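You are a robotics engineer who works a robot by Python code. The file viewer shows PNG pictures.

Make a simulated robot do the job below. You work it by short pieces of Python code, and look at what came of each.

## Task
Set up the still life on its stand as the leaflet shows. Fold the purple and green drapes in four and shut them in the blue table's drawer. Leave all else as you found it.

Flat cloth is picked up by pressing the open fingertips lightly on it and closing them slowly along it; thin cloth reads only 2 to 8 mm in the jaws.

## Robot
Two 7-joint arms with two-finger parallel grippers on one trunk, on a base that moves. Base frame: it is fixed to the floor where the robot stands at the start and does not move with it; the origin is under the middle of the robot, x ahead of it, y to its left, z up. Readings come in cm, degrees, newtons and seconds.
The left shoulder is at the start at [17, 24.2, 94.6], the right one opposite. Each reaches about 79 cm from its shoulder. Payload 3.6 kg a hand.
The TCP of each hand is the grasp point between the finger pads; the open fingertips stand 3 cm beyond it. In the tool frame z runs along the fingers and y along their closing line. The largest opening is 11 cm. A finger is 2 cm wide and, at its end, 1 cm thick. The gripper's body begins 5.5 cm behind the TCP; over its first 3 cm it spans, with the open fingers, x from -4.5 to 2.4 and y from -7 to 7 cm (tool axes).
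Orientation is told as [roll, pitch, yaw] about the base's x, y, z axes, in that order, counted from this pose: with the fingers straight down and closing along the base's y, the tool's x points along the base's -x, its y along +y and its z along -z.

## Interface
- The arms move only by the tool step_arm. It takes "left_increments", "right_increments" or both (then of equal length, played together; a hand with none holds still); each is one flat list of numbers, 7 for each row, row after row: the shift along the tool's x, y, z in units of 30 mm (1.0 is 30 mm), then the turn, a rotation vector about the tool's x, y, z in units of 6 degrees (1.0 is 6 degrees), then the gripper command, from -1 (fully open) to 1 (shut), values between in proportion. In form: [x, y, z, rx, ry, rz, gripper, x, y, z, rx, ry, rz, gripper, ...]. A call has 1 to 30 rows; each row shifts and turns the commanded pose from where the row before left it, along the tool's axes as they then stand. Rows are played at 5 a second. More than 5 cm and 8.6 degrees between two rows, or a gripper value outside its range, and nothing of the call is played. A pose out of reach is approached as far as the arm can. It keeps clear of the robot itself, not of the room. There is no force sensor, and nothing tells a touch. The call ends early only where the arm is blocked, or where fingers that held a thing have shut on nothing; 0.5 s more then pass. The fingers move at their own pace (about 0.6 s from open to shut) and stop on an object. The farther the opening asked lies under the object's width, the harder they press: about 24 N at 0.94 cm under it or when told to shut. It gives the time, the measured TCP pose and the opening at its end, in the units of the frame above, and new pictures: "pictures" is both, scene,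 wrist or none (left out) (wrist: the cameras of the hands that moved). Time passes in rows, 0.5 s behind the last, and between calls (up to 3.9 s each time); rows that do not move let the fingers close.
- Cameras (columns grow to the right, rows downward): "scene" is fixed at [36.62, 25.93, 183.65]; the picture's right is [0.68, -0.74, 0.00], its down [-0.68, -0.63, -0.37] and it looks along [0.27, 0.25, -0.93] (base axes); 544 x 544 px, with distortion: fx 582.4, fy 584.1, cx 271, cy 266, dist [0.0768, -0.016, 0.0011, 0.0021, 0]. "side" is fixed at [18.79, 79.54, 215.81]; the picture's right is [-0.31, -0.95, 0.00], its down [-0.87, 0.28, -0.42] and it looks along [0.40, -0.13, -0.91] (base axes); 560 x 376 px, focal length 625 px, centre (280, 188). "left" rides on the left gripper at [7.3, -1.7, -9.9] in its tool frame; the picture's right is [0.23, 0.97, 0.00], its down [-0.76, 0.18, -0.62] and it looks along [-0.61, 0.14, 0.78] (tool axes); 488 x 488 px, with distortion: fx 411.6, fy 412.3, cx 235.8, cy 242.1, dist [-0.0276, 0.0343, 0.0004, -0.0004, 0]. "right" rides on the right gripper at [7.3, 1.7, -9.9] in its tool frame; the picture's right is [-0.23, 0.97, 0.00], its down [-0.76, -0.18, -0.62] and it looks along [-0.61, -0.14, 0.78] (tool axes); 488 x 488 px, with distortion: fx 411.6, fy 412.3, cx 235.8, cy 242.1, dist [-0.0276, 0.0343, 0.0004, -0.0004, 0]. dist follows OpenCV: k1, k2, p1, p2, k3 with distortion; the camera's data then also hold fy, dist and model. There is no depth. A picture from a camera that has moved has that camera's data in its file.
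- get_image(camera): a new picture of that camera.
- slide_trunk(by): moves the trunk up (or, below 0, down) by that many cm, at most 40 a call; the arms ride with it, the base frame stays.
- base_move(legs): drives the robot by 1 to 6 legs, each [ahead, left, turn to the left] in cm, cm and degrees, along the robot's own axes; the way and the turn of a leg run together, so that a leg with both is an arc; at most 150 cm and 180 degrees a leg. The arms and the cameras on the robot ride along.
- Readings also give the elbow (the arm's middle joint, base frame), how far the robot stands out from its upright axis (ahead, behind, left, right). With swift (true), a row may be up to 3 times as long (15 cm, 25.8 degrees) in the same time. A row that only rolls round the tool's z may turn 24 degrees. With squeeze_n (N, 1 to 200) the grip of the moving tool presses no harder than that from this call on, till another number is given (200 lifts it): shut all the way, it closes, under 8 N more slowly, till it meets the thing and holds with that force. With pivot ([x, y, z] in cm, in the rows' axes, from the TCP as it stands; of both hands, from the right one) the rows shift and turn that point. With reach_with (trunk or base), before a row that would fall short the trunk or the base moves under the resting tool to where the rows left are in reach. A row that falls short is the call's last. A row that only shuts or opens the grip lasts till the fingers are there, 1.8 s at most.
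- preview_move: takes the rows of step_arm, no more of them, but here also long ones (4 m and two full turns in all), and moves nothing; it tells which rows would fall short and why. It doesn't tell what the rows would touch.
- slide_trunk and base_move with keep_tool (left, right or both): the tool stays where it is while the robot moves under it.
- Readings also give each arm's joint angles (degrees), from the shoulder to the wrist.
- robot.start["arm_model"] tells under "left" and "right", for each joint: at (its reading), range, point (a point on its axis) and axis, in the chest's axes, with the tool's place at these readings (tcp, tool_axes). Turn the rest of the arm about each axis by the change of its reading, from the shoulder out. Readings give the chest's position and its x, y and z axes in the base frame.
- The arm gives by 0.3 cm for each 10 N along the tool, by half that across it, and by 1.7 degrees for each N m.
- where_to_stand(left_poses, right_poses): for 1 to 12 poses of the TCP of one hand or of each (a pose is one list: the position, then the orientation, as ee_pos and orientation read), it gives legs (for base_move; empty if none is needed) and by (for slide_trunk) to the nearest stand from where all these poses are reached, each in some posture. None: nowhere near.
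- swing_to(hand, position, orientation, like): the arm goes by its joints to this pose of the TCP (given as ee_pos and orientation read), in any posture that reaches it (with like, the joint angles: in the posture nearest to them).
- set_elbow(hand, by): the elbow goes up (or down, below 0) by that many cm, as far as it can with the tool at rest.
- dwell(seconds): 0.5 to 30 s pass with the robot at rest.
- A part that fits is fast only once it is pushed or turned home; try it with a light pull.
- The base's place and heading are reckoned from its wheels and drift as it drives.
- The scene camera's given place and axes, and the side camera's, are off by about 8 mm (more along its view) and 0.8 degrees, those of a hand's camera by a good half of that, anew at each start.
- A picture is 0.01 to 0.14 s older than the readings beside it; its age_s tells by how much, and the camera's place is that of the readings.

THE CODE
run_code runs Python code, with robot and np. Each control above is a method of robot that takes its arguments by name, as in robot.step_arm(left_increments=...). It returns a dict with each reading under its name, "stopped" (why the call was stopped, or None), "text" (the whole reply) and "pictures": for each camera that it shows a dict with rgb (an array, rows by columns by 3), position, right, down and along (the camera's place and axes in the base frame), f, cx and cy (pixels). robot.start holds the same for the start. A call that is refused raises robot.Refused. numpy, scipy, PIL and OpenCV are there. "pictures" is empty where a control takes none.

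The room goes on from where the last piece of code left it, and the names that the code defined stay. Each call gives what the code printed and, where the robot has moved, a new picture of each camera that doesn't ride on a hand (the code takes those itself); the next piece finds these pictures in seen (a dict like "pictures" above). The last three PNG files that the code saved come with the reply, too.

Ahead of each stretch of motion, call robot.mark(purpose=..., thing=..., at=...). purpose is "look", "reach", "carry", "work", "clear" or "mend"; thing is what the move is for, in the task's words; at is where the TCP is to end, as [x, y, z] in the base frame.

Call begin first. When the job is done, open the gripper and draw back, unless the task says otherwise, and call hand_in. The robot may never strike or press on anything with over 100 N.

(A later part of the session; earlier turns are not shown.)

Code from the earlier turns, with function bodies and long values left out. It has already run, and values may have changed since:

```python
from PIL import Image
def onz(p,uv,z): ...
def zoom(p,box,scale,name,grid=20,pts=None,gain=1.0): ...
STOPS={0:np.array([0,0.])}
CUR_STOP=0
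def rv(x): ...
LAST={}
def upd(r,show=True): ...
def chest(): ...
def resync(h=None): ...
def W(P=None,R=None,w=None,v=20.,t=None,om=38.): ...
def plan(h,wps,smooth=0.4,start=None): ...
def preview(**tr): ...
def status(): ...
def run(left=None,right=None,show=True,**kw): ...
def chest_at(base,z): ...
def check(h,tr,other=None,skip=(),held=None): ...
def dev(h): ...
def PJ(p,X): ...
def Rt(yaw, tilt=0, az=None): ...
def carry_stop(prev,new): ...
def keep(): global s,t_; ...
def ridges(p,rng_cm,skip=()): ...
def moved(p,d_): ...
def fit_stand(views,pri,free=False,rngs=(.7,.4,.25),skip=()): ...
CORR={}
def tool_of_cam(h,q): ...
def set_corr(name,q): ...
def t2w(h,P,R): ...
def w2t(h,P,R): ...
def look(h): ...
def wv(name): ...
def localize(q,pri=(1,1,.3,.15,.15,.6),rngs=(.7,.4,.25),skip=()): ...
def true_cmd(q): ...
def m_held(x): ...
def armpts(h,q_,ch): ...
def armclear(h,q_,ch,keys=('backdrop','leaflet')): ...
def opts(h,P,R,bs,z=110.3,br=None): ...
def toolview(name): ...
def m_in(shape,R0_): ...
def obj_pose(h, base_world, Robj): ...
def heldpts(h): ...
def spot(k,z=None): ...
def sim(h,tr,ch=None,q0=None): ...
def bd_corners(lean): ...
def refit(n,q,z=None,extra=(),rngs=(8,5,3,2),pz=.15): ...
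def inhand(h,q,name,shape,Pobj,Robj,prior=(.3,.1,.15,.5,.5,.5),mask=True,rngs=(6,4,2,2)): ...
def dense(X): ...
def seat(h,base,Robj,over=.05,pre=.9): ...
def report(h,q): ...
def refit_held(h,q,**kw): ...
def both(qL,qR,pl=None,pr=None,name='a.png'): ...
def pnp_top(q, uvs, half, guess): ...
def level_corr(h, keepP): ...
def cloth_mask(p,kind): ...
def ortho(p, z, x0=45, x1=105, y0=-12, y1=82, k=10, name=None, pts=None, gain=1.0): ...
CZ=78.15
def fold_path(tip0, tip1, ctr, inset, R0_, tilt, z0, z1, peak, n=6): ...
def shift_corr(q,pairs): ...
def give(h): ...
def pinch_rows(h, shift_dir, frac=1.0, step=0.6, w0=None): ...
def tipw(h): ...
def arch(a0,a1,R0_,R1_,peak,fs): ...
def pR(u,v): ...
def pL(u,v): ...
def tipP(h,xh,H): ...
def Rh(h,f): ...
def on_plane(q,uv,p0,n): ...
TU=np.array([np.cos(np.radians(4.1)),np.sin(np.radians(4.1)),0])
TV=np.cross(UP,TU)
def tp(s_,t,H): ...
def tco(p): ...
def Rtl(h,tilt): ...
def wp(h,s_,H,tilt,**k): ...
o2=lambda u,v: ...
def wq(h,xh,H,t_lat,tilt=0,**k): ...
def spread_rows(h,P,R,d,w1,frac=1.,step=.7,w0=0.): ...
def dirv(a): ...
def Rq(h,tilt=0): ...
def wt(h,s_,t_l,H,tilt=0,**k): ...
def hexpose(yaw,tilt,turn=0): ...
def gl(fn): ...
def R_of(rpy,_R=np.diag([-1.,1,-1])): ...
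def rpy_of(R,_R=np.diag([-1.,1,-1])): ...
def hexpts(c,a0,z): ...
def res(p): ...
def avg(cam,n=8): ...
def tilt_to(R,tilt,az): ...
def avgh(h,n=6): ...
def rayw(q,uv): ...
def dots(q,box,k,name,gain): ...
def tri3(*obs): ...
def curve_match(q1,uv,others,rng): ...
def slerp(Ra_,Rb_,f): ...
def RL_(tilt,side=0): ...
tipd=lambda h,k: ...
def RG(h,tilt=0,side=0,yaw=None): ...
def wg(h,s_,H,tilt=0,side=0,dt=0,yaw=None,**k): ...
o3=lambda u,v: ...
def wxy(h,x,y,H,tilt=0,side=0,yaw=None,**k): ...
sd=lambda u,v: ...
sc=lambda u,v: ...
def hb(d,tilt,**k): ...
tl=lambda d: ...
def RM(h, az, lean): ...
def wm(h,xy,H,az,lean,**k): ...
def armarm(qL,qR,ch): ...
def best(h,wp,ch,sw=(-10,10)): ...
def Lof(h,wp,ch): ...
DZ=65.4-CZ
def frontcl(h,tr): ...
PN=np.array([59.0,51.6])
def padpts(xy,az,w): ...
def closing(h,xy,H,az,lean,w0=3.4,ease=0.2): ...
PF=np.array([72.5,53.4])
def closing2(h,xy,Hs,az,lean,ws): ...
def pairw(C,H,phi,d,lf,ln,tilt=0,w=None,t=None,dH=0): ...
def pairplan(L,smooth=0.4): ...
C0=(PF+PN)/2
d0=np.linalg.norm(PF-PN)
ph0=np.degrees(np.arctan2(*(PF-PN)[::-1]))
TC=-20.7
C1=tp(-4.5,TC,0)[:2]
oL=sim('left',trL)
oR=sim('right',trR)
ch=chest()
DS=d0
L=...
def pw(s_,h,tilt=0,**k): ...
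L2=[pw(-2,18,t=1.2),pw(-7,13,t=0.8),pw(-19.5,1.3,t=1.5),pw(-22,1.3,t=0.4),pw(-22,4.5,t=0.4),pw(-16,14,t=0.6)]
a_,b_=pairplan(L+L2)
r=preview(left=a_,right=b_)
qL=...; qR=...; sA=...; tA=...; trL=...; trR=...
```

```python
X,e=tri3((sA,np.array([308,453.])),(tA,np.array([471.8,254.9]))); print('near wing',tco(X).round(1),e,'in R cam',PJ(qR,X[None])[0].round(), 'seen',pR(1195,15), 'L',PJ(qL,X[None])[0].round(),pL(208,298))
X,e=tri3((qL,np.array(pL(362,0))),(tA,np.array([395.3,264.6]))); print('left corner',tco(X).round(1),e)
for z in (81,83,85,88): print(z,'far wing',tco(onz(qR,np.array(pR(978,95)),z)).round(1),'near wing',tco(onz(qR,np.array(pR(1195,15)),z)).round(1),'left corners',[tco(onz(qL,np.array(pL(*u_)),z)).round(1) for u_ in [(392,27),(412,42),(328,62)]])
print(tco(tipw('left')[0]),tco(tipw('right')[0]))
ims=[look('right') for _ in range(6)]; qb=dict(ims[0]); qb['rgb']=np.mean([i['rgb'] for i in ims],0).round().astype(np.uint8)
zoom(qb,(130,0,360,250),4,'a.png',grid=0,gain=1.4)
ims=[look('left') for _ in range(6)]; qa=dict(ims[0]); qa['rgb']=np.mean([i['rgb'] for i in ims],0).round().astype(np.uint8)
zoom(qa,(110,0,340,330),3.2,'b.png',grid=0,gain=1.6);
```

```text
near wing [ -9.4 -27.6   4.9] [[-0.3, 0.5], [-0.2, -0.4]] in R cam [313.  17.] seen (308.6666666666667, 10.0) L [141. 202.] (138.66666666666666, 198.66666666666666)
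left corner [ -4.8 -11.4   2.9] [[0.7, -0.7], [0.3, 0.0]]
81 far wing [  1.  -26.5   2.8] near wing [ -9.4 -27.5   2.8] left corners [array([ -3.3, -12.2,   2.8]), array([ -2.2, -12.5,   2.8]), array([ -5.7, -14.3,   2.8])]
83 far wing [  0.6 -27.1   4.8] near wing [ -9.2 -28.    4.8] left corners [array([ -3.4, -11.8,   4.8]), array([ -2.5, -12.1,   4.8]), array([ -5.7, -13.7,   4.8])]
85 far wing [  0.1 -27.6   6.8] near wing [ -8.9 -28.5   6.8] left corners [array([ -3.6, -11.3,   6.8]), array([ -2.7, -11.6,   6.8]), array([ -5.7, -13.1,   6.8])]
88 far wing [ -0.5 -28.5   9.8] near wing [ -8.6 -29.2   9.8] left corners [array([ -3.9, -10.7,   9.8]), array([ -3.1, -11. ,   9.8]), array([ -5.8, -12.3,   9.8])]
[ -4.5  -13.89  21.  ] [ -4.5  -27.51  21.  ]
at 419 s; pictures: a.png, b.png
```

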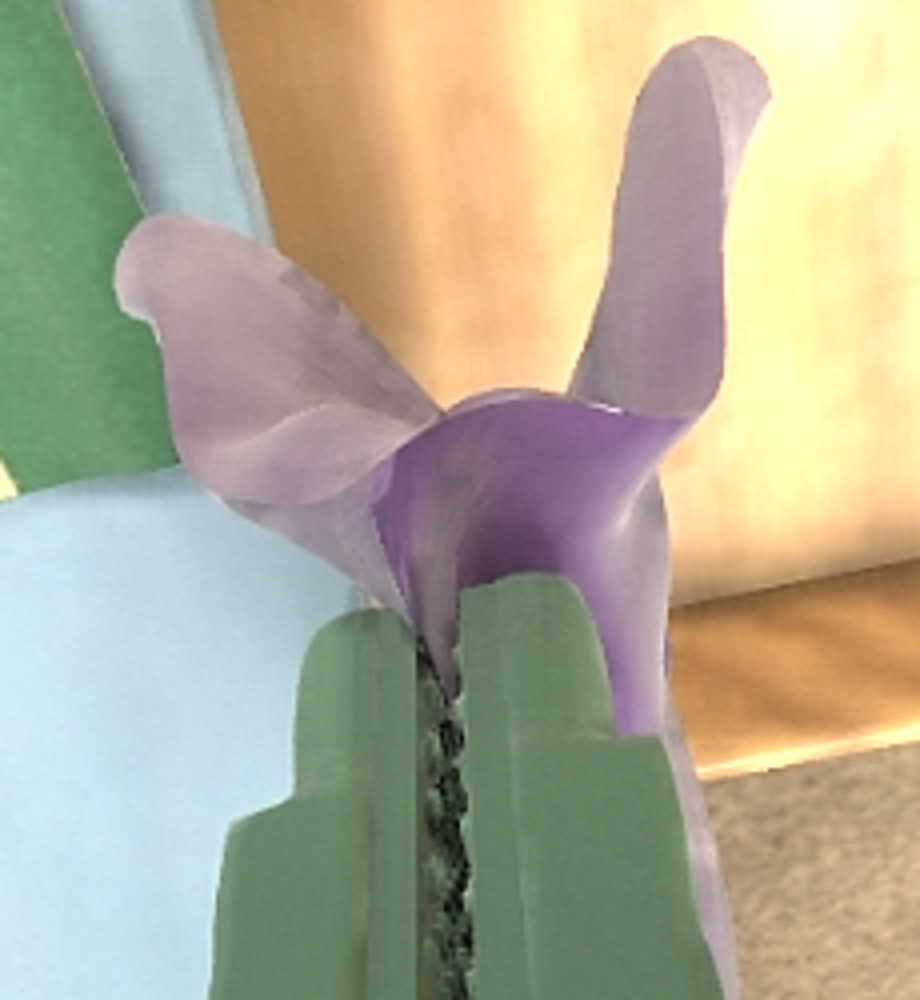

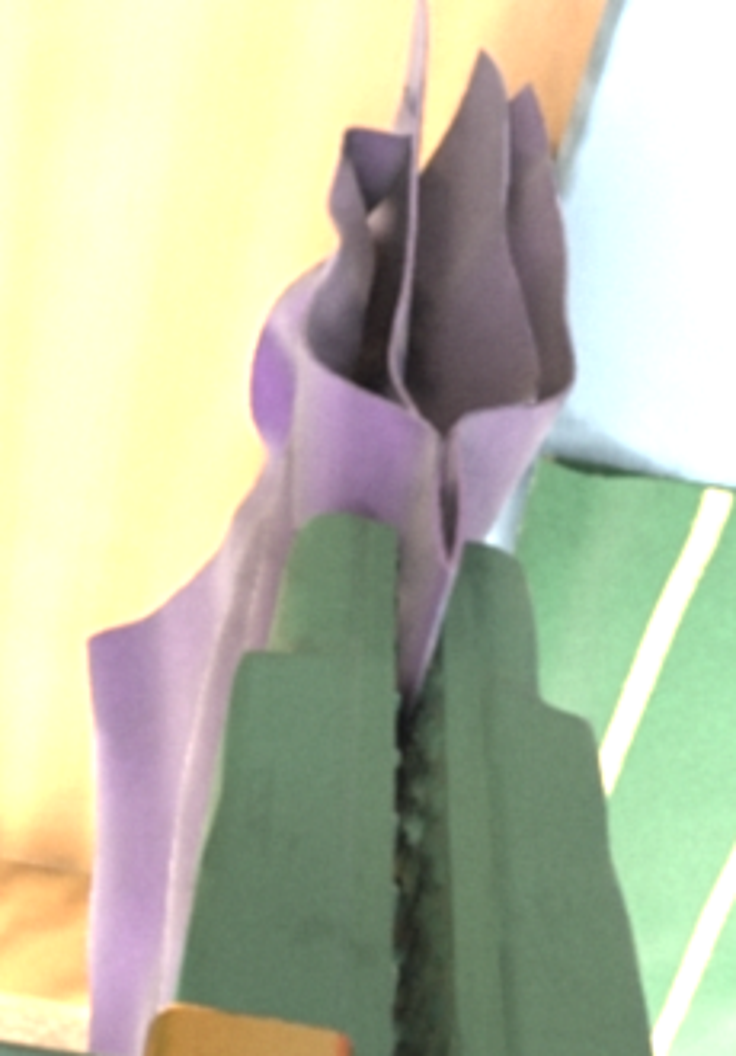

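```python
L=[pw(-7,30.5,t=0.5),pw(-6.5,25.5,t=0.5),pw(-2.2,20.5,t=0.8),pw(-1.8,18.3,t=0.5),pw(-3.2,16.6,t=0.3),pw(-7.8,15.0,t=0.4),pw(-11,11.8,t=0.5)]
trL,trR=pairplan(L,0.3); r=preview(left=trL,right=trR)
if 'every row' in r['text']:
    robot.mark(purpose='carry',thing="purple drape (lay it in the blue table's drawer)",at=[float(v) for v in pw(-20.5,1.4)[0]['P']])
    ok=run(left=trL,right=trR)
    qL=look('left');qR=look('right'); both(qL,qR,name='a.png')
    tA=avg('side'); zoom(tA,(340,160,540,340),4.5,'b.png',grid=0,gain=1.5)
    sA=avg('scene'); zoom(sA,(180,300,400,520),4,'c.png',grid=0,gain=1.5)
```

```text
19 rows: every row is in reach
left world [43.84 37.72 80.15] [ -0.4  -3.  -85.6] meas-cmd [ 0.11 -0.09 -0.04] [-0.   0.4  0.3] w 0.3 q [90.7, 3.9, -110.8, 104.7, 97.1, -82.0, 49.5] elb [50.71, 64.3, 108.62]
right world [44.82 23.95 80.05] [-0.  -3.2 94.1] meas-cmd [ 0.09  0.03 -0.14] [ 0.2 -0.  -0.1] w 0.18 q [70.7, 48.9, -87.5, 122.8, 93.8, -97.4, 3.7] elb [30.92, -3.11, 103.8]
t 422.9 base [8.64, 45.66, -7.4] chest [15.33, 45.1, 115.26]
at 423 s; pictures: scene, side, a.png, b.png, c.png
```

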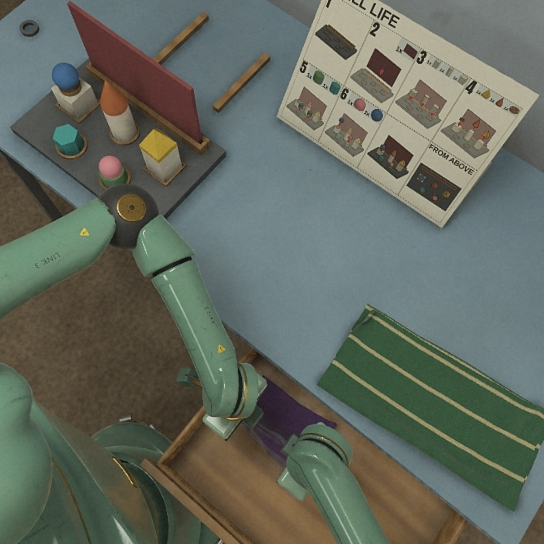

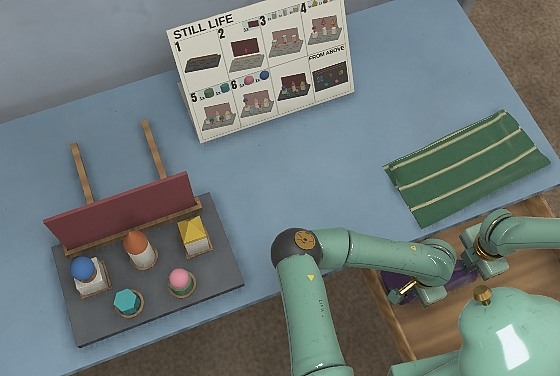

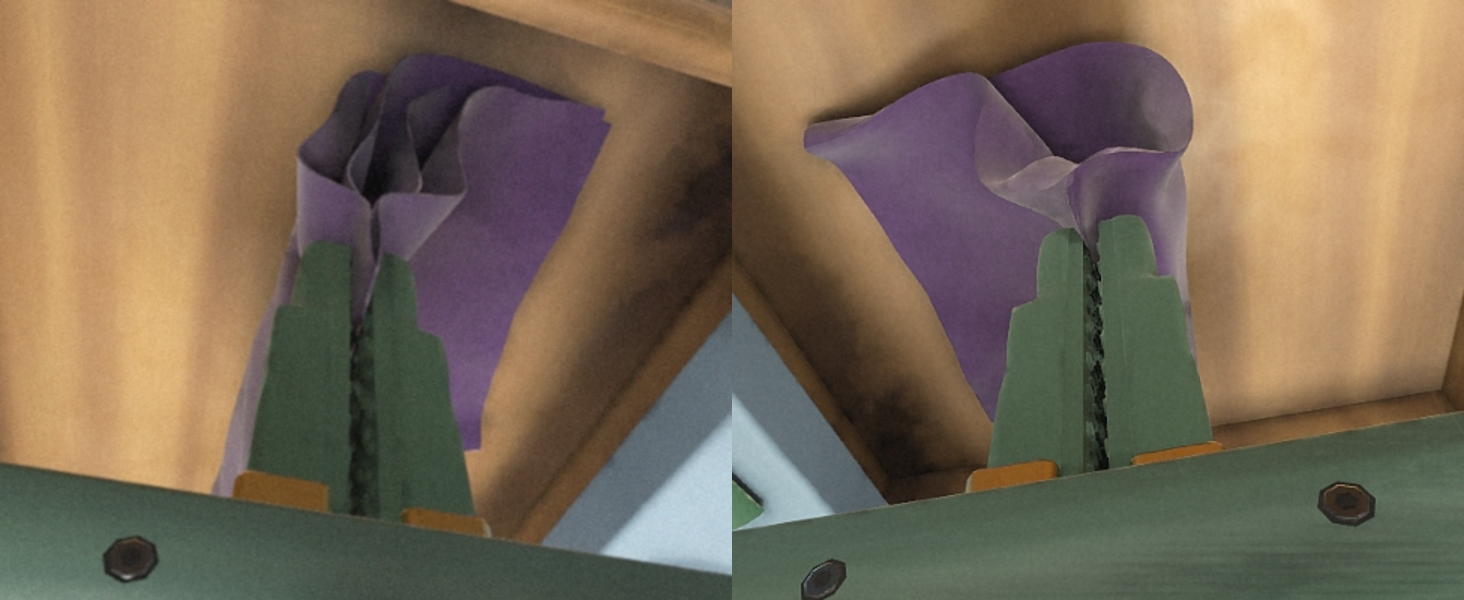

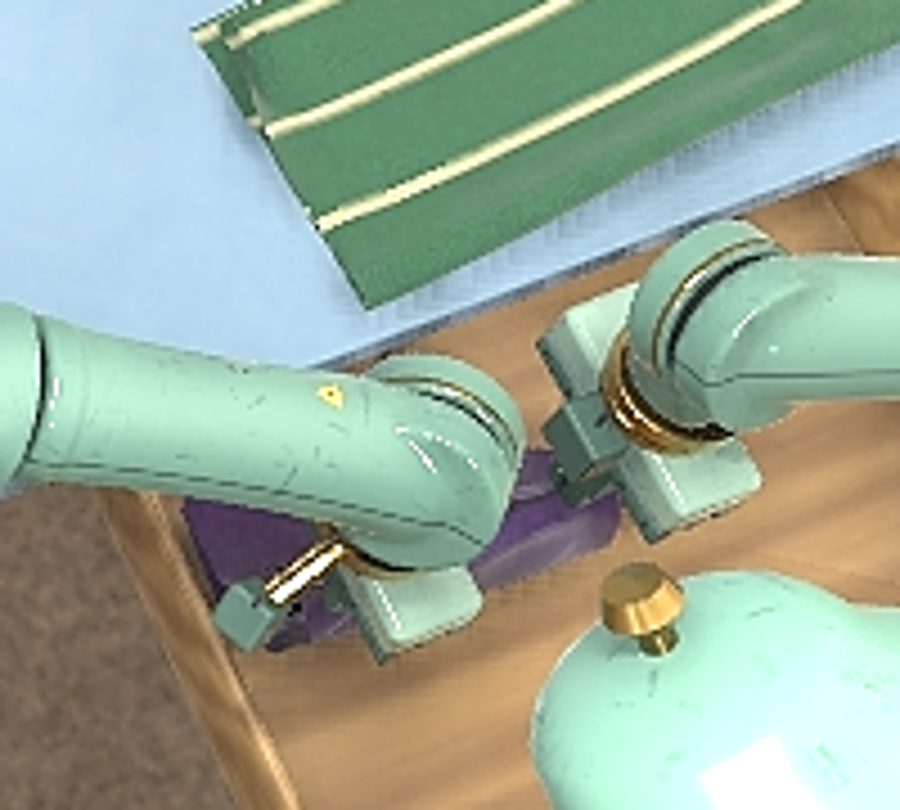

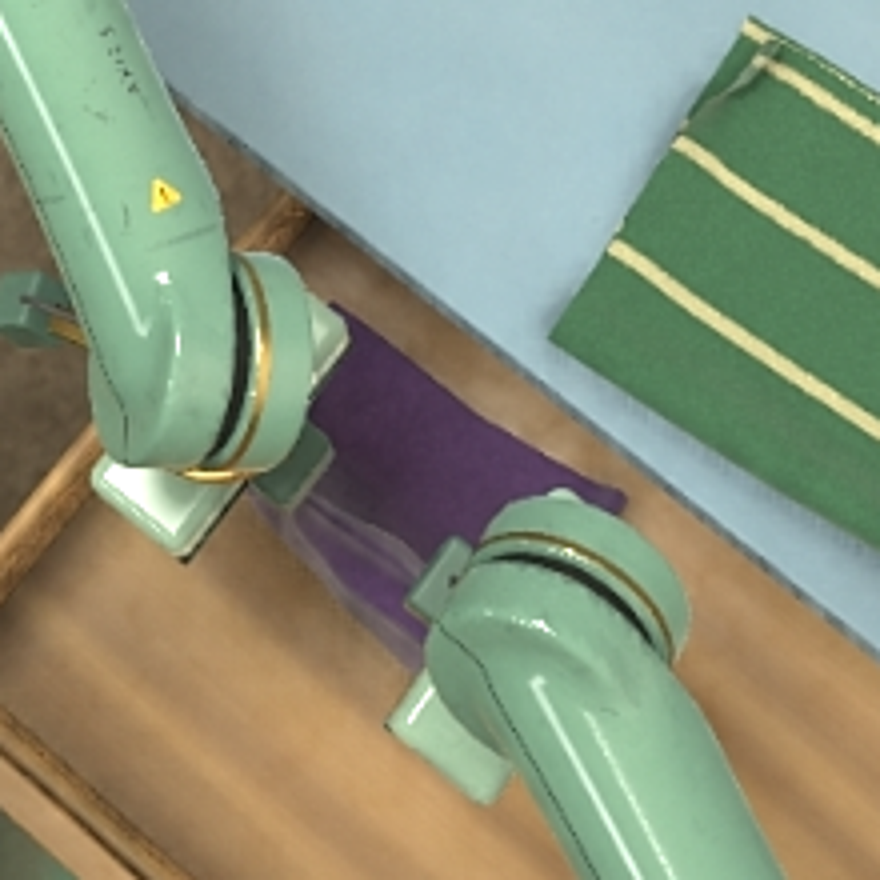

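```python
L=[pw(-15.6,8.2,t=0.6),pw(-19.6,4.0,t=0.7),pw(-21.2,1.9,t=0.4)]
trL,trR=pairplan(L,0.3); print(frontcl('left',trL),frontcl('right',trR)); r=preview(left=trL,right=trR)
if 'every row' in r['text']:
    ok=run(left=trL,right=trR)
    qL=look('left');qR=look('right'); both(qL,qR,name='a.png')
    sA=avg('scene'); zoom(sA,(160,320,380,540),4,'c.png',grid=0,gain=1.5)
```

```text
[12.9, 11.3, 9.5, 7.8, 6.2, 4.8, 3.6, 2.5, 1.5, 1.2] [12.9, 11.3, 9.5, 7.8, 6.2, 4.8, 3.6, 2.5, 1.5, 1.2]
10 rows: every row is in reach
left world [33.62 37.05 70.24] [ -0.3  -3.1 -85.9] meas-cmd [ 0.06 -0.03 -0.05] [-0.1  0.3  0. ] w 0.3 q [75.5, -5.0, -121.5, 102.0, 78.3, -79.4, 63.7] elb [46.8, 60.2, 100.48]
right world [34.63 23.26 70.19] [ 0.1 -3.3 94.1] meas-cmd [ 0.08  0.07 -0.11] [ 0.2  0.1 -0. ] w 0.18 q [51.9, 53.4, -94.3, 126.5, 65.7, -85.8, 5.3] elb [24.7, -3.99, 99.09]
t 425.7 base [8.65, 45.66, -7.4] chest [15.32, 45.1, 115.26]
at 426 s; pictures: scene, side, a.png, c.png
```

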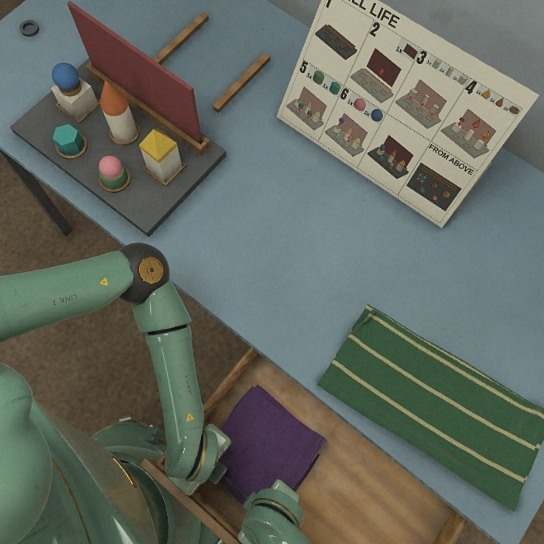

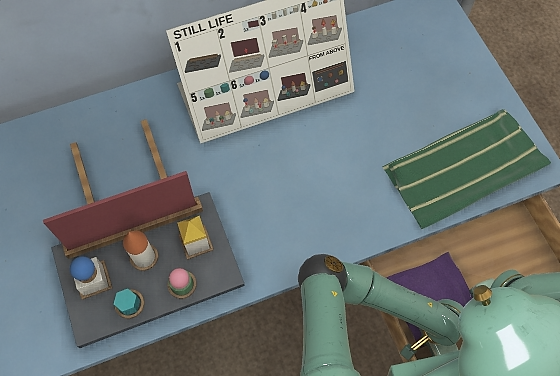

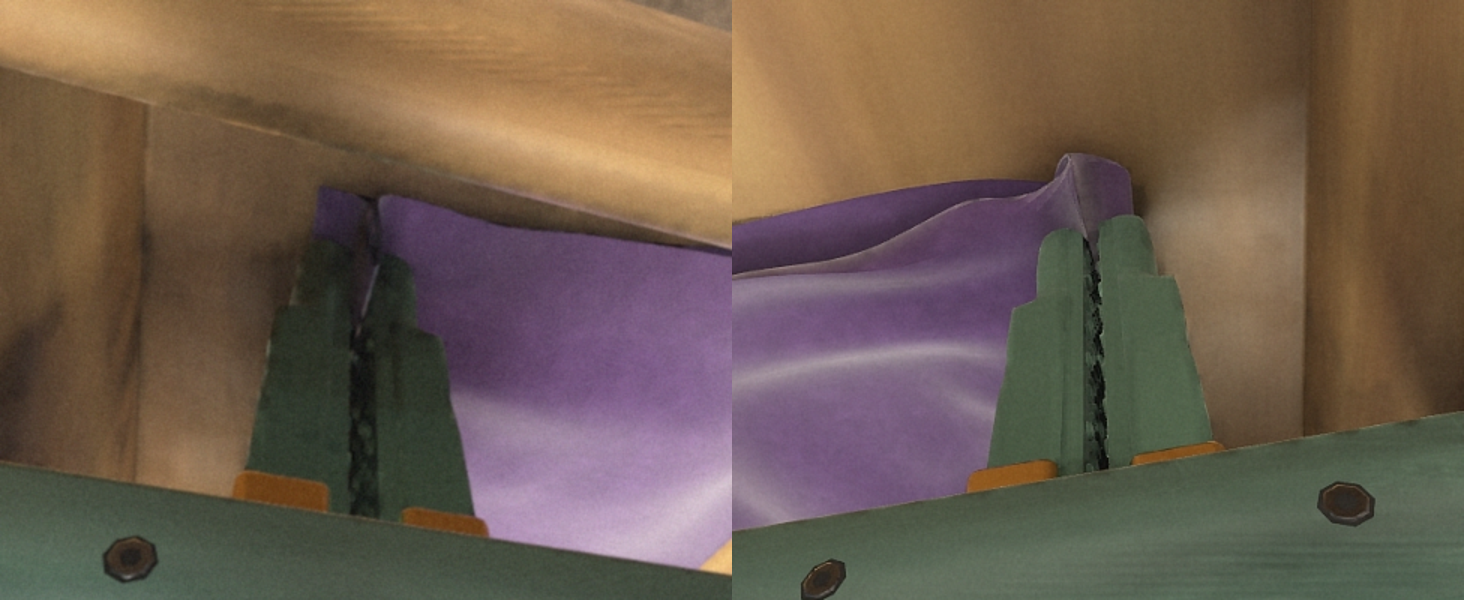

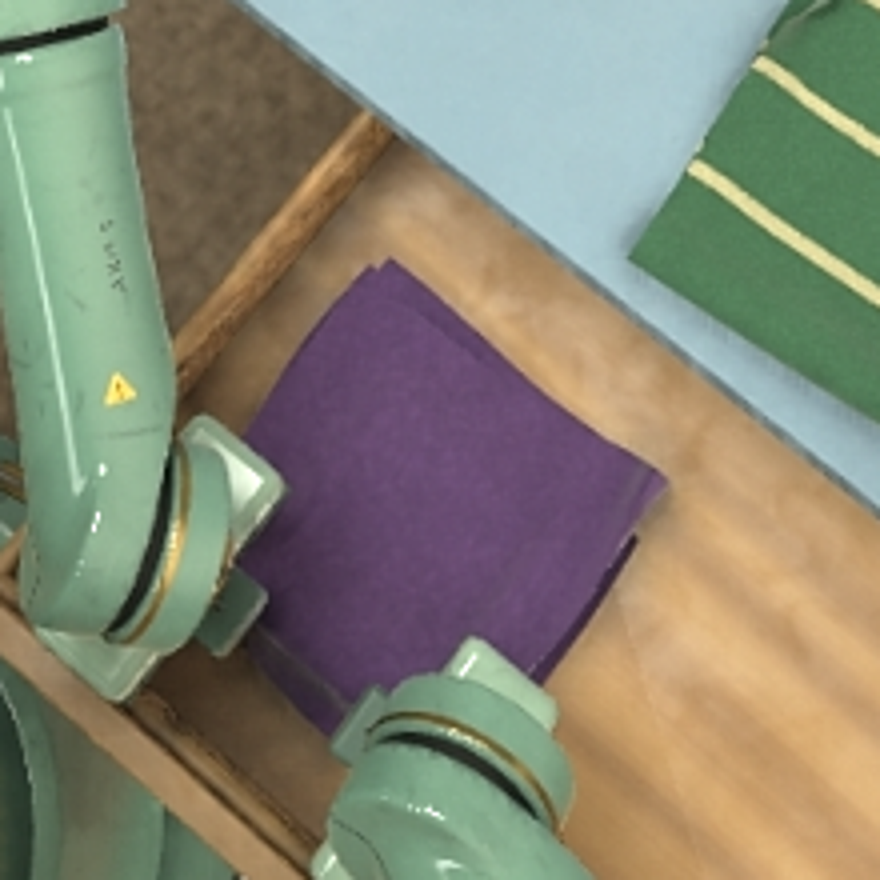

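```python
print('R front floor',[tco(onz(qR,np.array(pR(*u_)),65.4)).round(2) for u_ in [(1304,150),(1302,420)]])
print('L front floor',[tco(onz(qL,np.array(pL(*u_)),65.4)).round(2) for u_ in [(148,115),(136,470)]])
print('L left wall floor',[tco(onz(qL,np.array(pL(*u_)),65.4)).round(2) for u_ in [(148,105),(700,235)]])
for nm,u_ in [('far left',(389,259)),('far left2',(371,266)),('far right top',(668,480)),('far right low',(637,537))]:
    print(nm,tco(onz(sA,np.array([160+u_[0]/4,320+u_[1]/4]),65.8)).round(1))
Image.fromarray(np.hstack([zoom(qL,(120,80,400,330),2.6,None,grid=0,gain=2.2),zoom(qR,(100,60,380,310),2.6,None,grid=0,gain=1.8)])).save('a.png')
```

```text
R front floor [array([-26.36, -28.06, -12.75]), array([-26.28, -18.45, -12.75])]
L front floor [array([-26.27, -11.77, -12.75]), array([-26.43, -24.76, -12.75])]
L left wall floor [array([-26.28, -11.55, -12.75]), array([-12.68, -11.4 , -12.75])]
far left [ -3.6 -12.2 -12.4]
far left2 [ -4.4 -11.7 -12.4]
far right top [ -3.4 -29.4 -12.4]
far right low [ -6.5 -29.7 -12.4]
at 426 s; pictures: a.png
```

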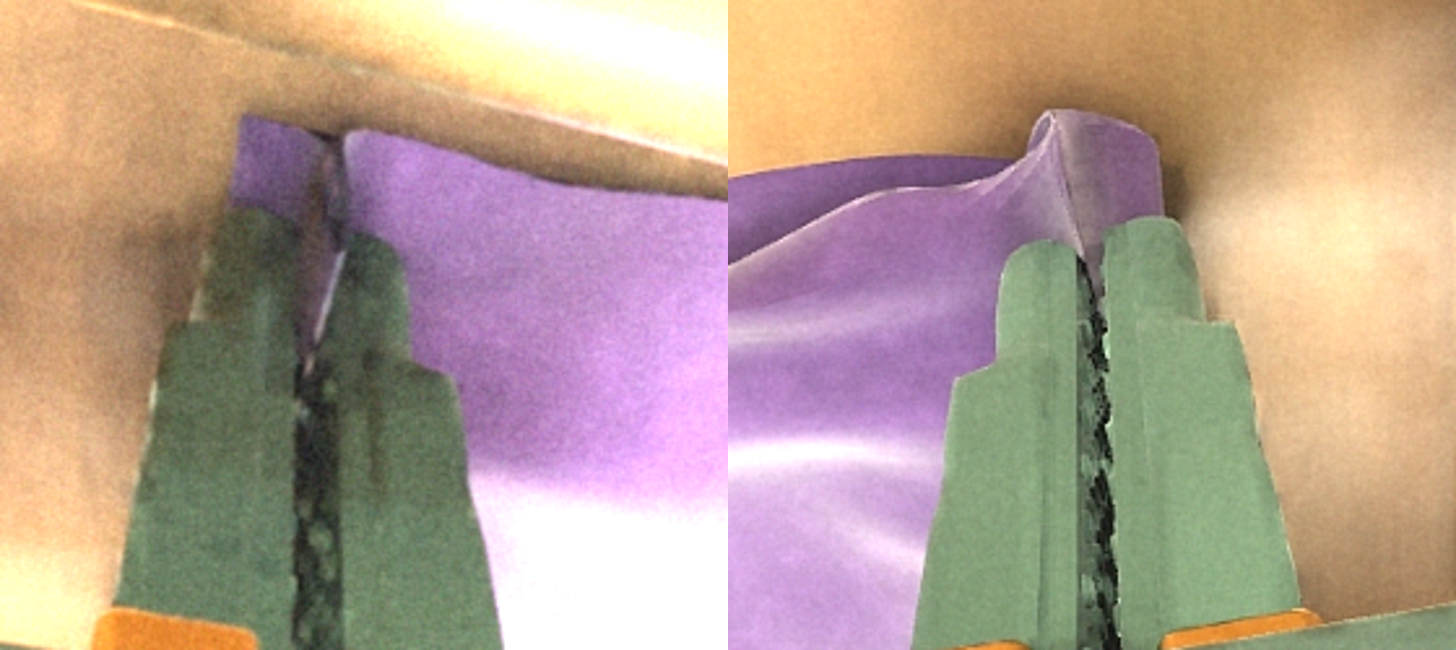

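```python
L=[pw(-21.2,1.5,-2,w=1.3,t=0.4),pw(-21.25,1.4,-3,w=1.35,t=0.3),pw(-23.8,1.2,-8,w=1.35,t=0.7),pw(-23.6,3.2,-9,w=1.4,t=0.4),pw(-23.0,6,-9,w=1.6,t=0.3),pw(-15,17,-3,w=2.5,t=0.8)]
trL,trR=pairplan(L,0.2); print(frontcl('left',trL),frontcl('right',trR)); r=preview(left=trL,right=trR)
if 'every row' in r['text']:
    robot.mark(purpose='clear',thing='purple drape (let go in the drawer)',at=[float(v) for v in L[-1][0]['P']])
    ok=run(left=trL,right=trR)
    qL=look('left');qR=look('right'); both(qL,qR,name='a.png')
    sA=avg('scene'); zoom(sA,(160,320,380,540),4,'c.png',grid=0,gain=1.5)
```

```text
[1.1, 1.0, 0.9, 0.9, 1.0, 0.9, 0.8, 0.3, 0.4, 0.6, 0.9, 2.3, 4.3, 7.1, 10.2, 11.8] [1.1, 1.0, 0.9, 0.9, 1.0, 0.9, 0.8, 0.3, 0.4, 0.6, 0.9, 2.3, 4.3, 7.2, 10.2, 11.8]
16 rows: every row is in reach
left world [39.98 37.46 85.37] [ -2.9  -3.  -85.9] meas-cmd [ 0.09 -0.08 -0.02] [ 0.  -0.1 -0.1] w 2.44 q [97.1, 2.6, -107.7, 112.9, 104.8, -84.1, 56.7] elb [51.07, 63.41, 112.19]
right world [41.04 23.69 85.31] [ 3.3 -3.  93.8] meas-cmd [ 0.14  0.04 -0.08] [-0.1  0.2 -0.2] w 2.41 q [77.2, 52.8, -87.4, 133.1, 105.9, -104.5, 12.6] elb [30.49, -4.5, 106.72]
t 429.4 base [8.64, 45.66, -7.4] chest [15.34, 45.1, 115.25]
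at 429 s; pictures: scene, side, a.png, c.png
```

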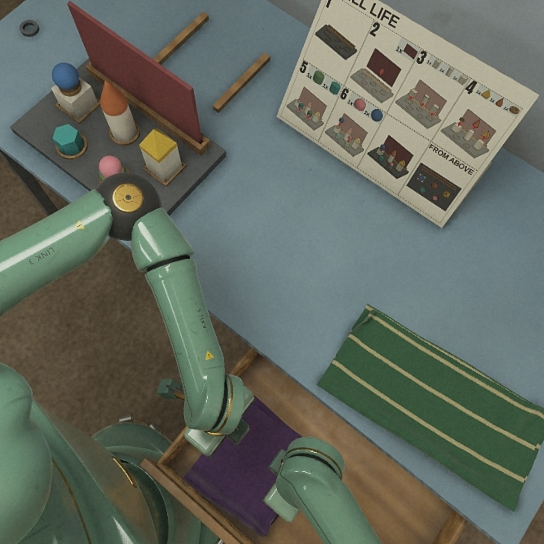

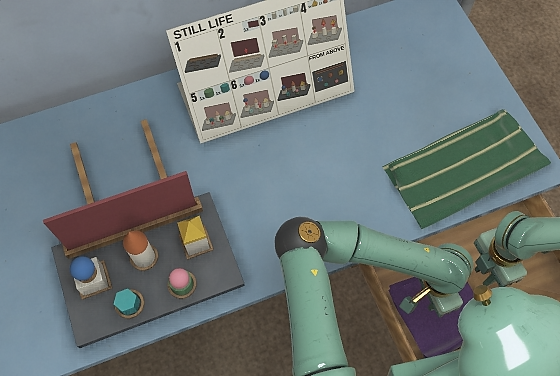

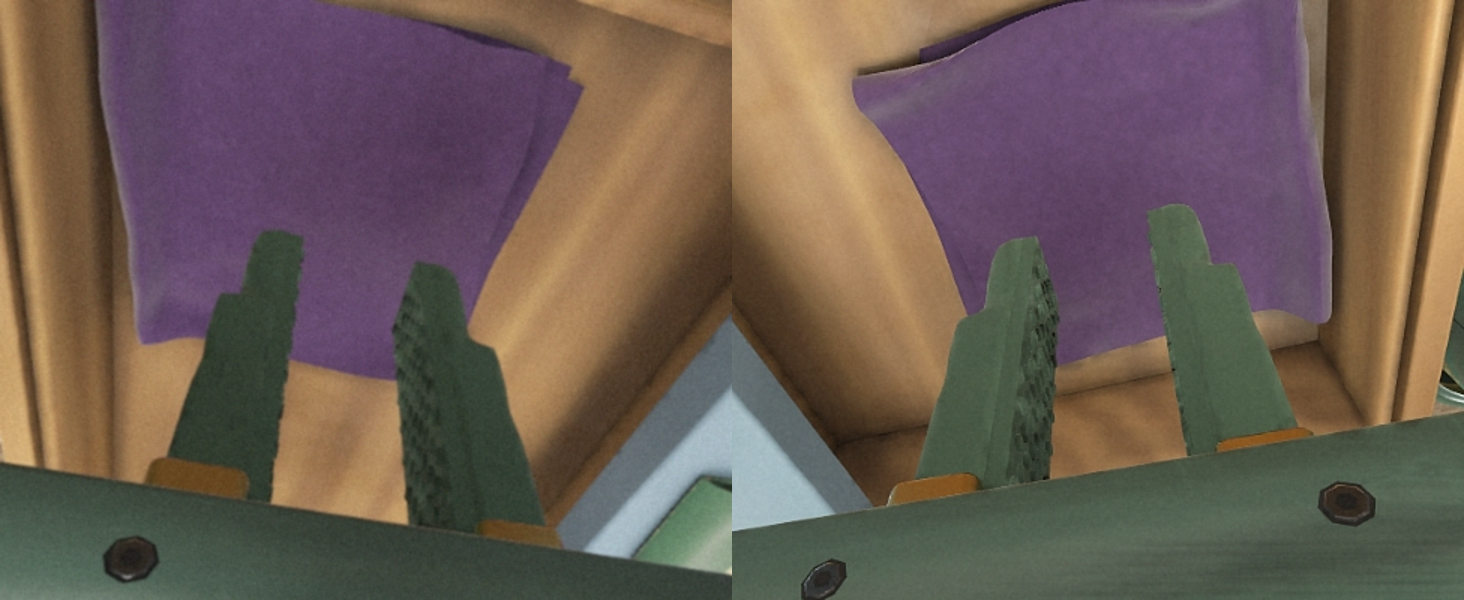

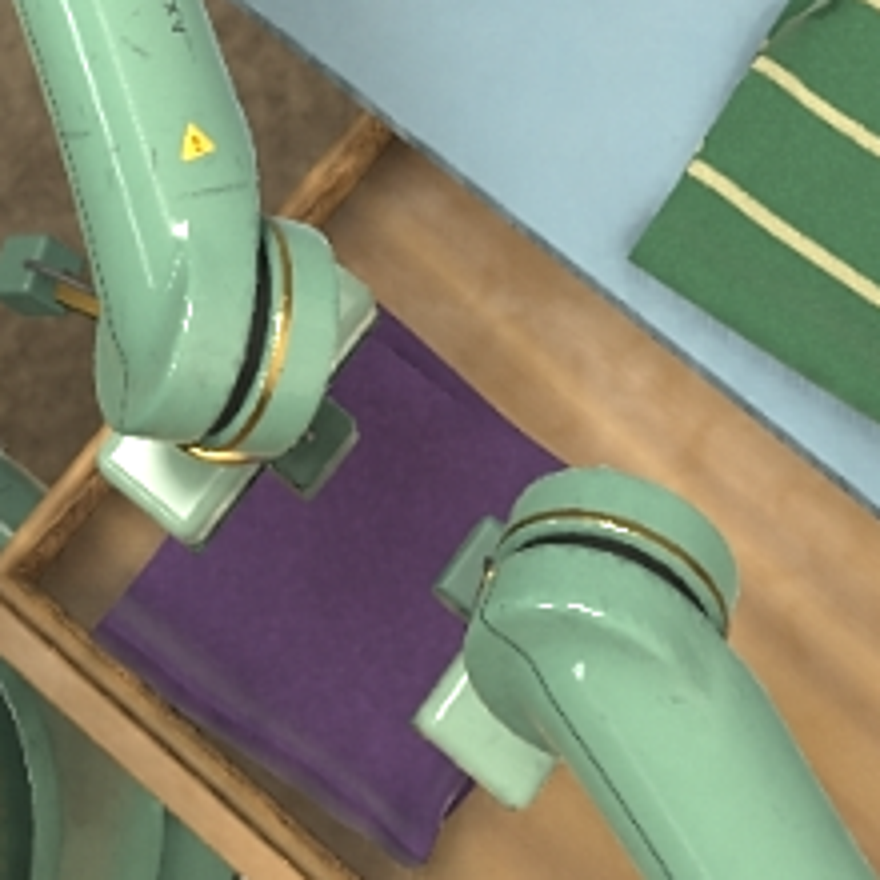

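```python
keep()
ortho(avg('side'),CZ,52,86,-12,38,20,'a.png',gain=1.2)
GF=np.array([75.6,14.9]);GN=np.array([62.0,12.4]); GAZ=10.4; TG=-43
def RMx(far,az,lean): return Rt(az-180 if far else az,lean,az)
def wx(far,xy,H,az,lean,**k):
    R=RMx(far,az,lean); tip=np.array([xy[0],xy[1],CZ+H+abs(np.sin(np.radians(lean)))]); return W(tip-3*R[:,2],R,**k)
for hf,bss in [('left',[(11.5,3,-3),(12.5,0,-8),(12.5,0,-3),(11.5,3,-8)]),('right',[(13,-2,20),(13,-2,26),(12.5,0,20),(12.5,0,25),(14,-5,22)])]:
  hn='right' if hf=='left' else 'left'
  for bs in bss:
    z=115.2; ch=chest_at(bs,z); line='%s far %s '%(hf,bs)
    for lf,ln in [(3,8)]:
        a_=wx(1,GF,0,GAZ,lf);b_=wx(0,GN,0,GAZ,ln); x=best(hf,a_,ch);y=best(hn,b_,ch)
        line+=' | Lfar%.0f Lnear%.0f'%(Lof(hf,a_,ch),Lof(hn,b_,ch))+((' m%d,%d cl%.1f'%(x[2],y[2],(armarm(x[0],y[0],ch) if hf=='left' else armarm(y[0],x[0],ch))[0])) if x and y else ' -')
    for s_,h_ in[(-4.5,33.7),(-23,1.2),(-20,10)]:
        a_=wt('left',s_,TG+6.8,DZ+h_);b_=wt('right',s_,TG-6.8,DZ+h_); x=best('left',a_,ch,(-10,10,30));y=best('right',b_,ch,(-10,10,30))
        line+=' || L%.0f R%.0f'%(Lof('left',a_,ch),Lof('right',b_,ch))+((' m%d,%d'%(x[2],y[2])) if x and y else ' -')
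    print(line)
```

```text
left far (11.5, 3, -3)  | Lfar56 Lnear54 m39,12 cl2.7 || L33 R42 m18,25 || L31 R38 m14,26 || L26 R34 m3,21
left far (12.5, 0, -8)  | Lfar52 Lnear57 - || L29 R45 m9,21 || L29 R40 m9,20 || L22 R37 -
left far (12.5, 0, -3)  | Lfar55 Lnear55 m45,6 cl2.8 || L31 R43 m14,26 || L30 R39 m11,23 || L24 R36 -
left far (11.5, 3, -8)  | Lfar54 Lnear56 m49,4 cl3.4 || L30 R44 m13,26 || L30 R39 m12,26 || L24 R36 -
right far (13, -2, 20)  | Lfar60 Lnear50 m18,28 cl1.3 || L40 R34 m24,21 || L34 R35 m22,23 || L30 R30 m13,11
right far (13, -2, 26)  | Lfar57 Lnear52 m34,19 cl3.2 || L43 R31 m26,15 || L36 R34 m26,20 || L32 R28 m17,7
right far (12.5, 0, 20)  | Lfar59 Lnear51 m24,24 cl1.7 || L41 R33 m25,18 || L35 R34 m24,20 || L31 R28 m15,8
right far (12.5, 0, 25)  | Lfar57 Lnear53 m36,17 cl3.0 || L43 R31 m26,13 || L37 R33 m27,18 || L33 R27 m19,5
right far (14, -5, 22)  | Lfar60 Lnear49 m15,31 cl1.5 || L39 R35 m24,21 || L34 R36 m20,24 || L30 R31 m11,15
at 429 s; pictures: a.png
```

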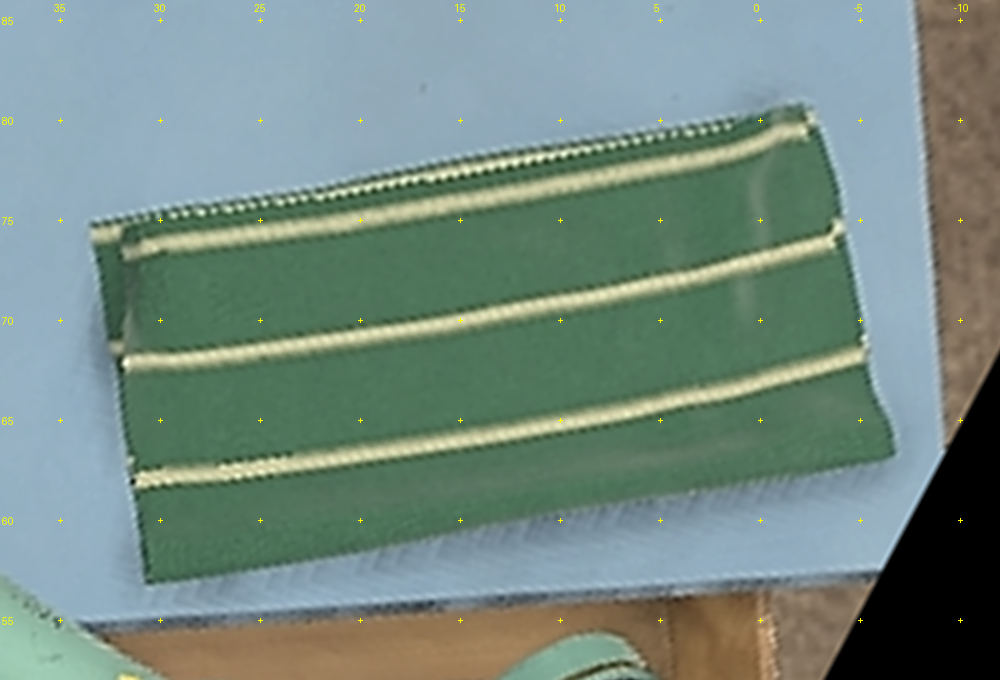

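```python
def base_path(pts):
    global CUR_STOP
    Rd,t=CORR['right']; x0,y0,h0=LAST['robot x, y, heading']; legs=[]
    for x,y,hd in pts:
        p=Rd.T@(np.array([x,y,0.])-t); hd=hd-np.degrees(np.arctan2(Rd[1,0],Rd[0,0])); dh=hd-h0
        dv=rv([0,0,-(h0+dh/2)])@np.array([p[0]-x0,p[1]-y0,0]); legs.append([float(dv[0]),float(dv[1]),float(dh)]); x0,y0,h0=p[0],p[1],hd
    print(np.round(legs,1)); prev=CUR_STOP
    r=upd(robot.base_move(legs=legs),False)
    CUR_STOP=max(STOPS)+1; STOPS[CUR_STOP]=np.array(LAST['robot x, y, heading'][:2]); carry_stop(prev,CUR_STOP); resync()
    if r['stopped']: print('STOPPED',r['text'])
    return r
robot.mark(purpose='reach',thing='green drape (middle line, both hands)',at=[74.8,14.7,81.2])
r=base_path([(5.5,28,2),(5.5,9,15),(12.3,-1,25)])
status(); keep()
qL=look('left');qR=look('right'); both(qL,qR,name='a.png')
sA=avg('scene'); ortho(sA,65.8,22,62,0,50,18,'b.png',gain=1.6);
```

```text
[[ -2.8 -18.    8.6]
 [ -2.8 -18.8  13. ]
 [  3.  -11.7  10. ]]
left world [43.41  6.33 85.36] [ -2.9  -3.  -54.3] meas-cmd [0. 0. 0.] [0. 0. 0.] w 2.44 q [97.0, 2.5, -107.8, 112.9, 104.7, -84.1, 56.7] elb [38.31, 34.6, 112.2]
right world [51.37 -4.59 85.29] [  3.2  -2.9 125.4] meas-cmd [0. 0. 0.] [0. 0. 0.] w 2.41 q [77.2, 52.8, -87.4, 133.1, 105.9, -104.5, 12.6] elb [56.3, -34.1, 106.7]
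t 433.6 base [11.66, -2.3, 24.2] chest [17.38, 0.3, 115.25]
at 434 s; pictures: scene, side, a.png, b.png
```

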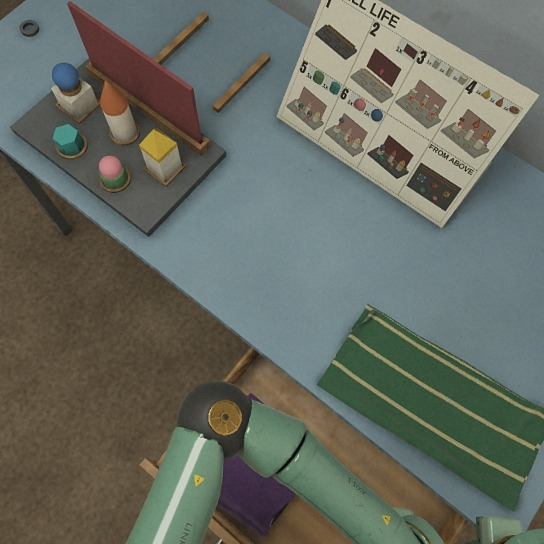

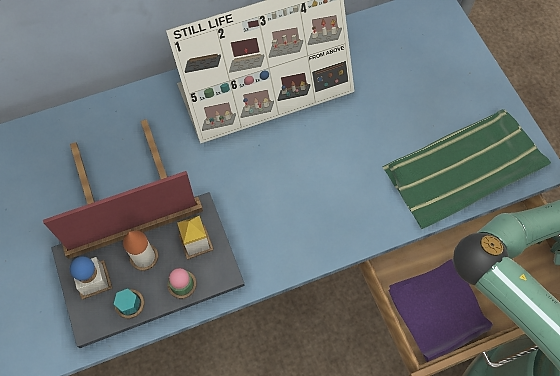

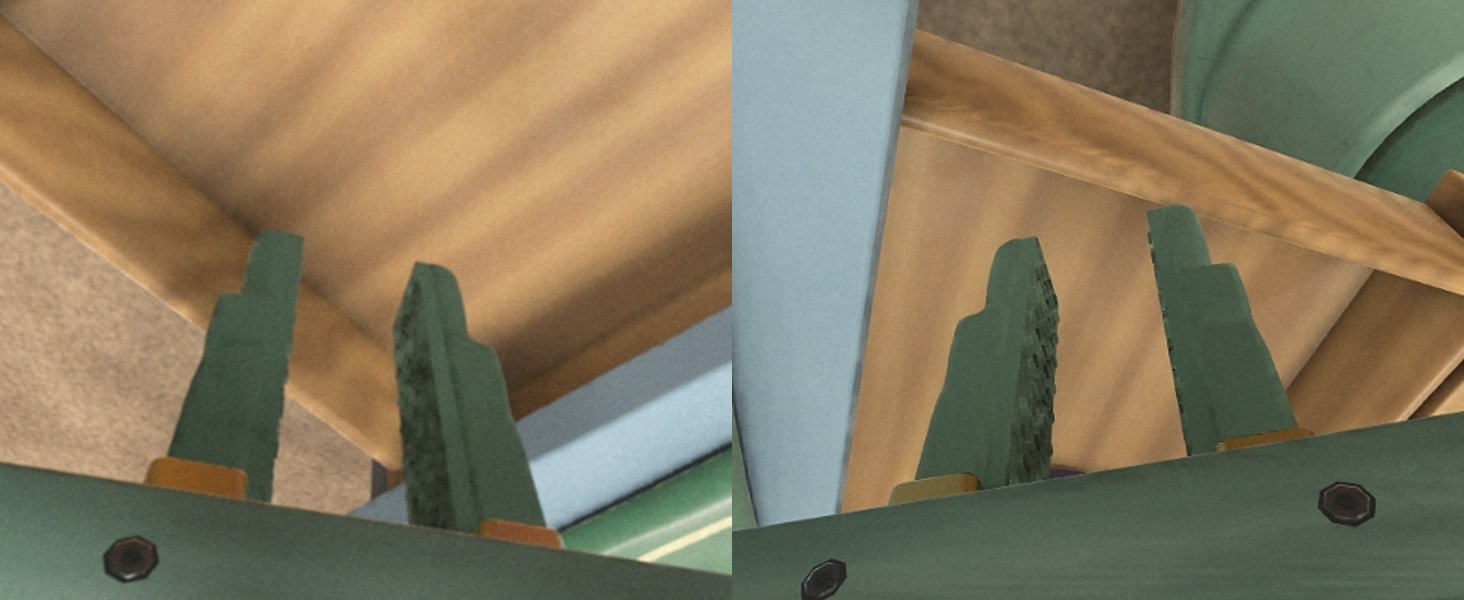

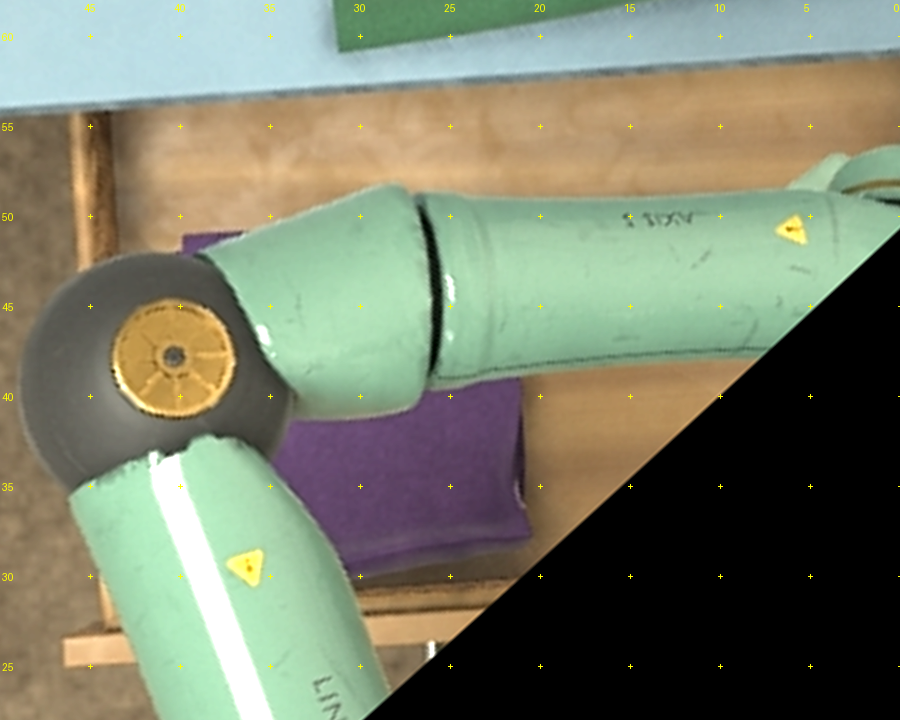

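```python
print('L: right wall floor',[tco(onz(qL,np.array(pL(*u_)),65.4)).round(2) for u_ in [(2,18),(255,233),(392,345)]])
print('L: right wall top outer',[tco(onz(qL,np.array(pL(*u_)),73.7)).round(2) for u_ in [(2,182),(205,330),(388,468)]])
print('L: back floor',[tco(onz(qL,np.array(pL(*u_)),65.4)).round(2) for u_ in [(515,400),(730,268)]])
print('R: table edge',[tco(onz(qR,np.array(pR(*u_)),77.7)).round(2) for u_ in [(918,2),(882,230),(839,510)]])
print('R: right wall top inner',[tco(onz(qR,np.array(pR(*u_)),73.7)).round(2) for u_ in [(900,126),(1145,200),(1462,295)]])
print('R: front floor',[tco(onz(qR,np.array(pR(*u_)),65.4)).round(2) for u_ in [(1374,270),(1290,385)]])
zoom(avg('side'),(370,240,520,376),6,'b.png',grid=0,gain=1.4);
```

```text
L: right wall floor [array([-26.41, -55.5 , -12.75]), array([-12.15, -55.5 , -12.75]), array([ -1.61, -55.26, -12.75])]
L: right wall top outer [array([-21.85, -56.08,  -4.45]), array([-12.52, -56.07,  -4.45]), array([ -0.57, -56.29,  -4.45])]
L: back floor [array([  7.02, -52.44, -12.75]), array([  6.43, -38.4 , -12.75])]
R: table edge [array([ -1.52, -59.57,  -0.45]), array([ -1.37, -53.23,  -0.45]), array([ -1.03, -38.94,  -0.45])]
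R: right wall top inner [array([ -1.08, -54.88,  -4.45]), array([ -9.97, -54.66,  -4.45]), array([-25.1 , -54.38,  -4.45])]
R: front floor [array([-27.23, -50.88, -12.75]), array([-27.09, -41.46, -12.75])]
at 434 s; pictures: b.png
```

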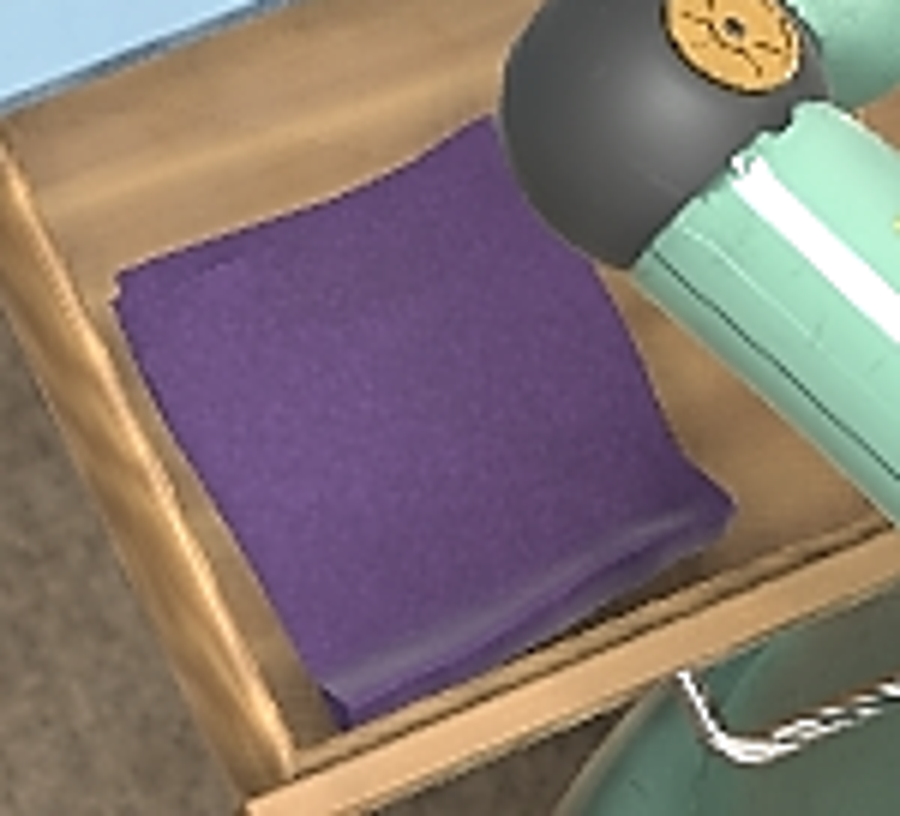

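```python
for h,dt in (('left',0.55),('right',0.1)):
    Rd,t=CORR[h]; CORR[h]=(Rd,t+1.1*TU+dt*TV)
GF=np.array([74.9,14.75]);GN=np.array([61.8,12.35]); LF,LN=4,11
trR=plan('right',[W(np.array([60,0,87.]),R_of([0,0,150]),3.5,v=18),W(np.array([70,9,86.5]),RMx(1,GAZ-12,2),4.6,v=18),wx(1,GF,3.0,GAZ,LF,w=5.0,v=12)],smooth=0.4)
trL=plan('left',[W(np.array([47,9,86.5]),R_of([0,0,-30]),3.2,t=0.9),W(np.array([56,12,86.5]),RMx(0,GAZ-8,LN-2),4.2,t=1.0),wx(0,GN,3.5,GAZ,LN,w=4.6,t=0.8)],smooth=0.4)
check('left',trL,trR);check('right',trR,trL)
r=preview(left=trL,right=trR)
if 'every row' in r['text']:
    ok=run(left=trL,right=trR)
    qL=look('left');qR=look('right')
    both(qL,qR,PJ(qL,padpts(GN,GAZ,4.6)),PJ(qR,padpts(GF,GAZ,5)))
    ortho(qL,78.5,52,70,0,25,36,'b.png',gain=1.3,pts=padpts(GN,GAZ,4.6))
    ortho(qR,78.4,64,82,2,27,36,'c.png',gain=1.3,pts=padpts(GF,GAZ,5))
```

```text
left 16 rows; least clearance: [(3.6, 'table', 15), (4.9, 'other hand', 1), (38.5, 'leaflet', 15), (55.7, 'stand', 15), (59.7, 'box', 15), (59.7, 'pyr', 14)]
right 13 rows; least clearance: [(3.1, 'table', 12), (4.9, 'other hand', 1), (26.3, 'leaflet', 12), (54.2, 'stand', 12), (56.9, 'rail', 12), (64.2, 'pyr', 7)]
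16 rows: every row is in reach
left world [61.27 12.21 84.72] [  0.2 -11.1  10.2] meas-cmd [ 0.03 -0.04 -0.06] [ 0.2 -0.1 -0.1] w 4.48 q [99.9, -2.7, -111.3, 82.2, 102.8, -77.5, 95.8] elb [39.31, 31.9, 113.59]
right world [74.73 14.74 84.2 ] [  -0.     4.1 -169.7] meas-cmd [ 0.03  0.03 -0.01] [ 0.1 -0.  -0.1] w 4.88 q [80.5, 11.3, -73.3, 56.1, 96.8, -105.2, -90.0] elb [57.41, -11.98, 105.1]
t 437.6 base [11.66, -2.31, 24.2] chest [17.46, 0.22, 115.22]
at 438 s; pictures: scene, side, a.png, b.png, c.png
```

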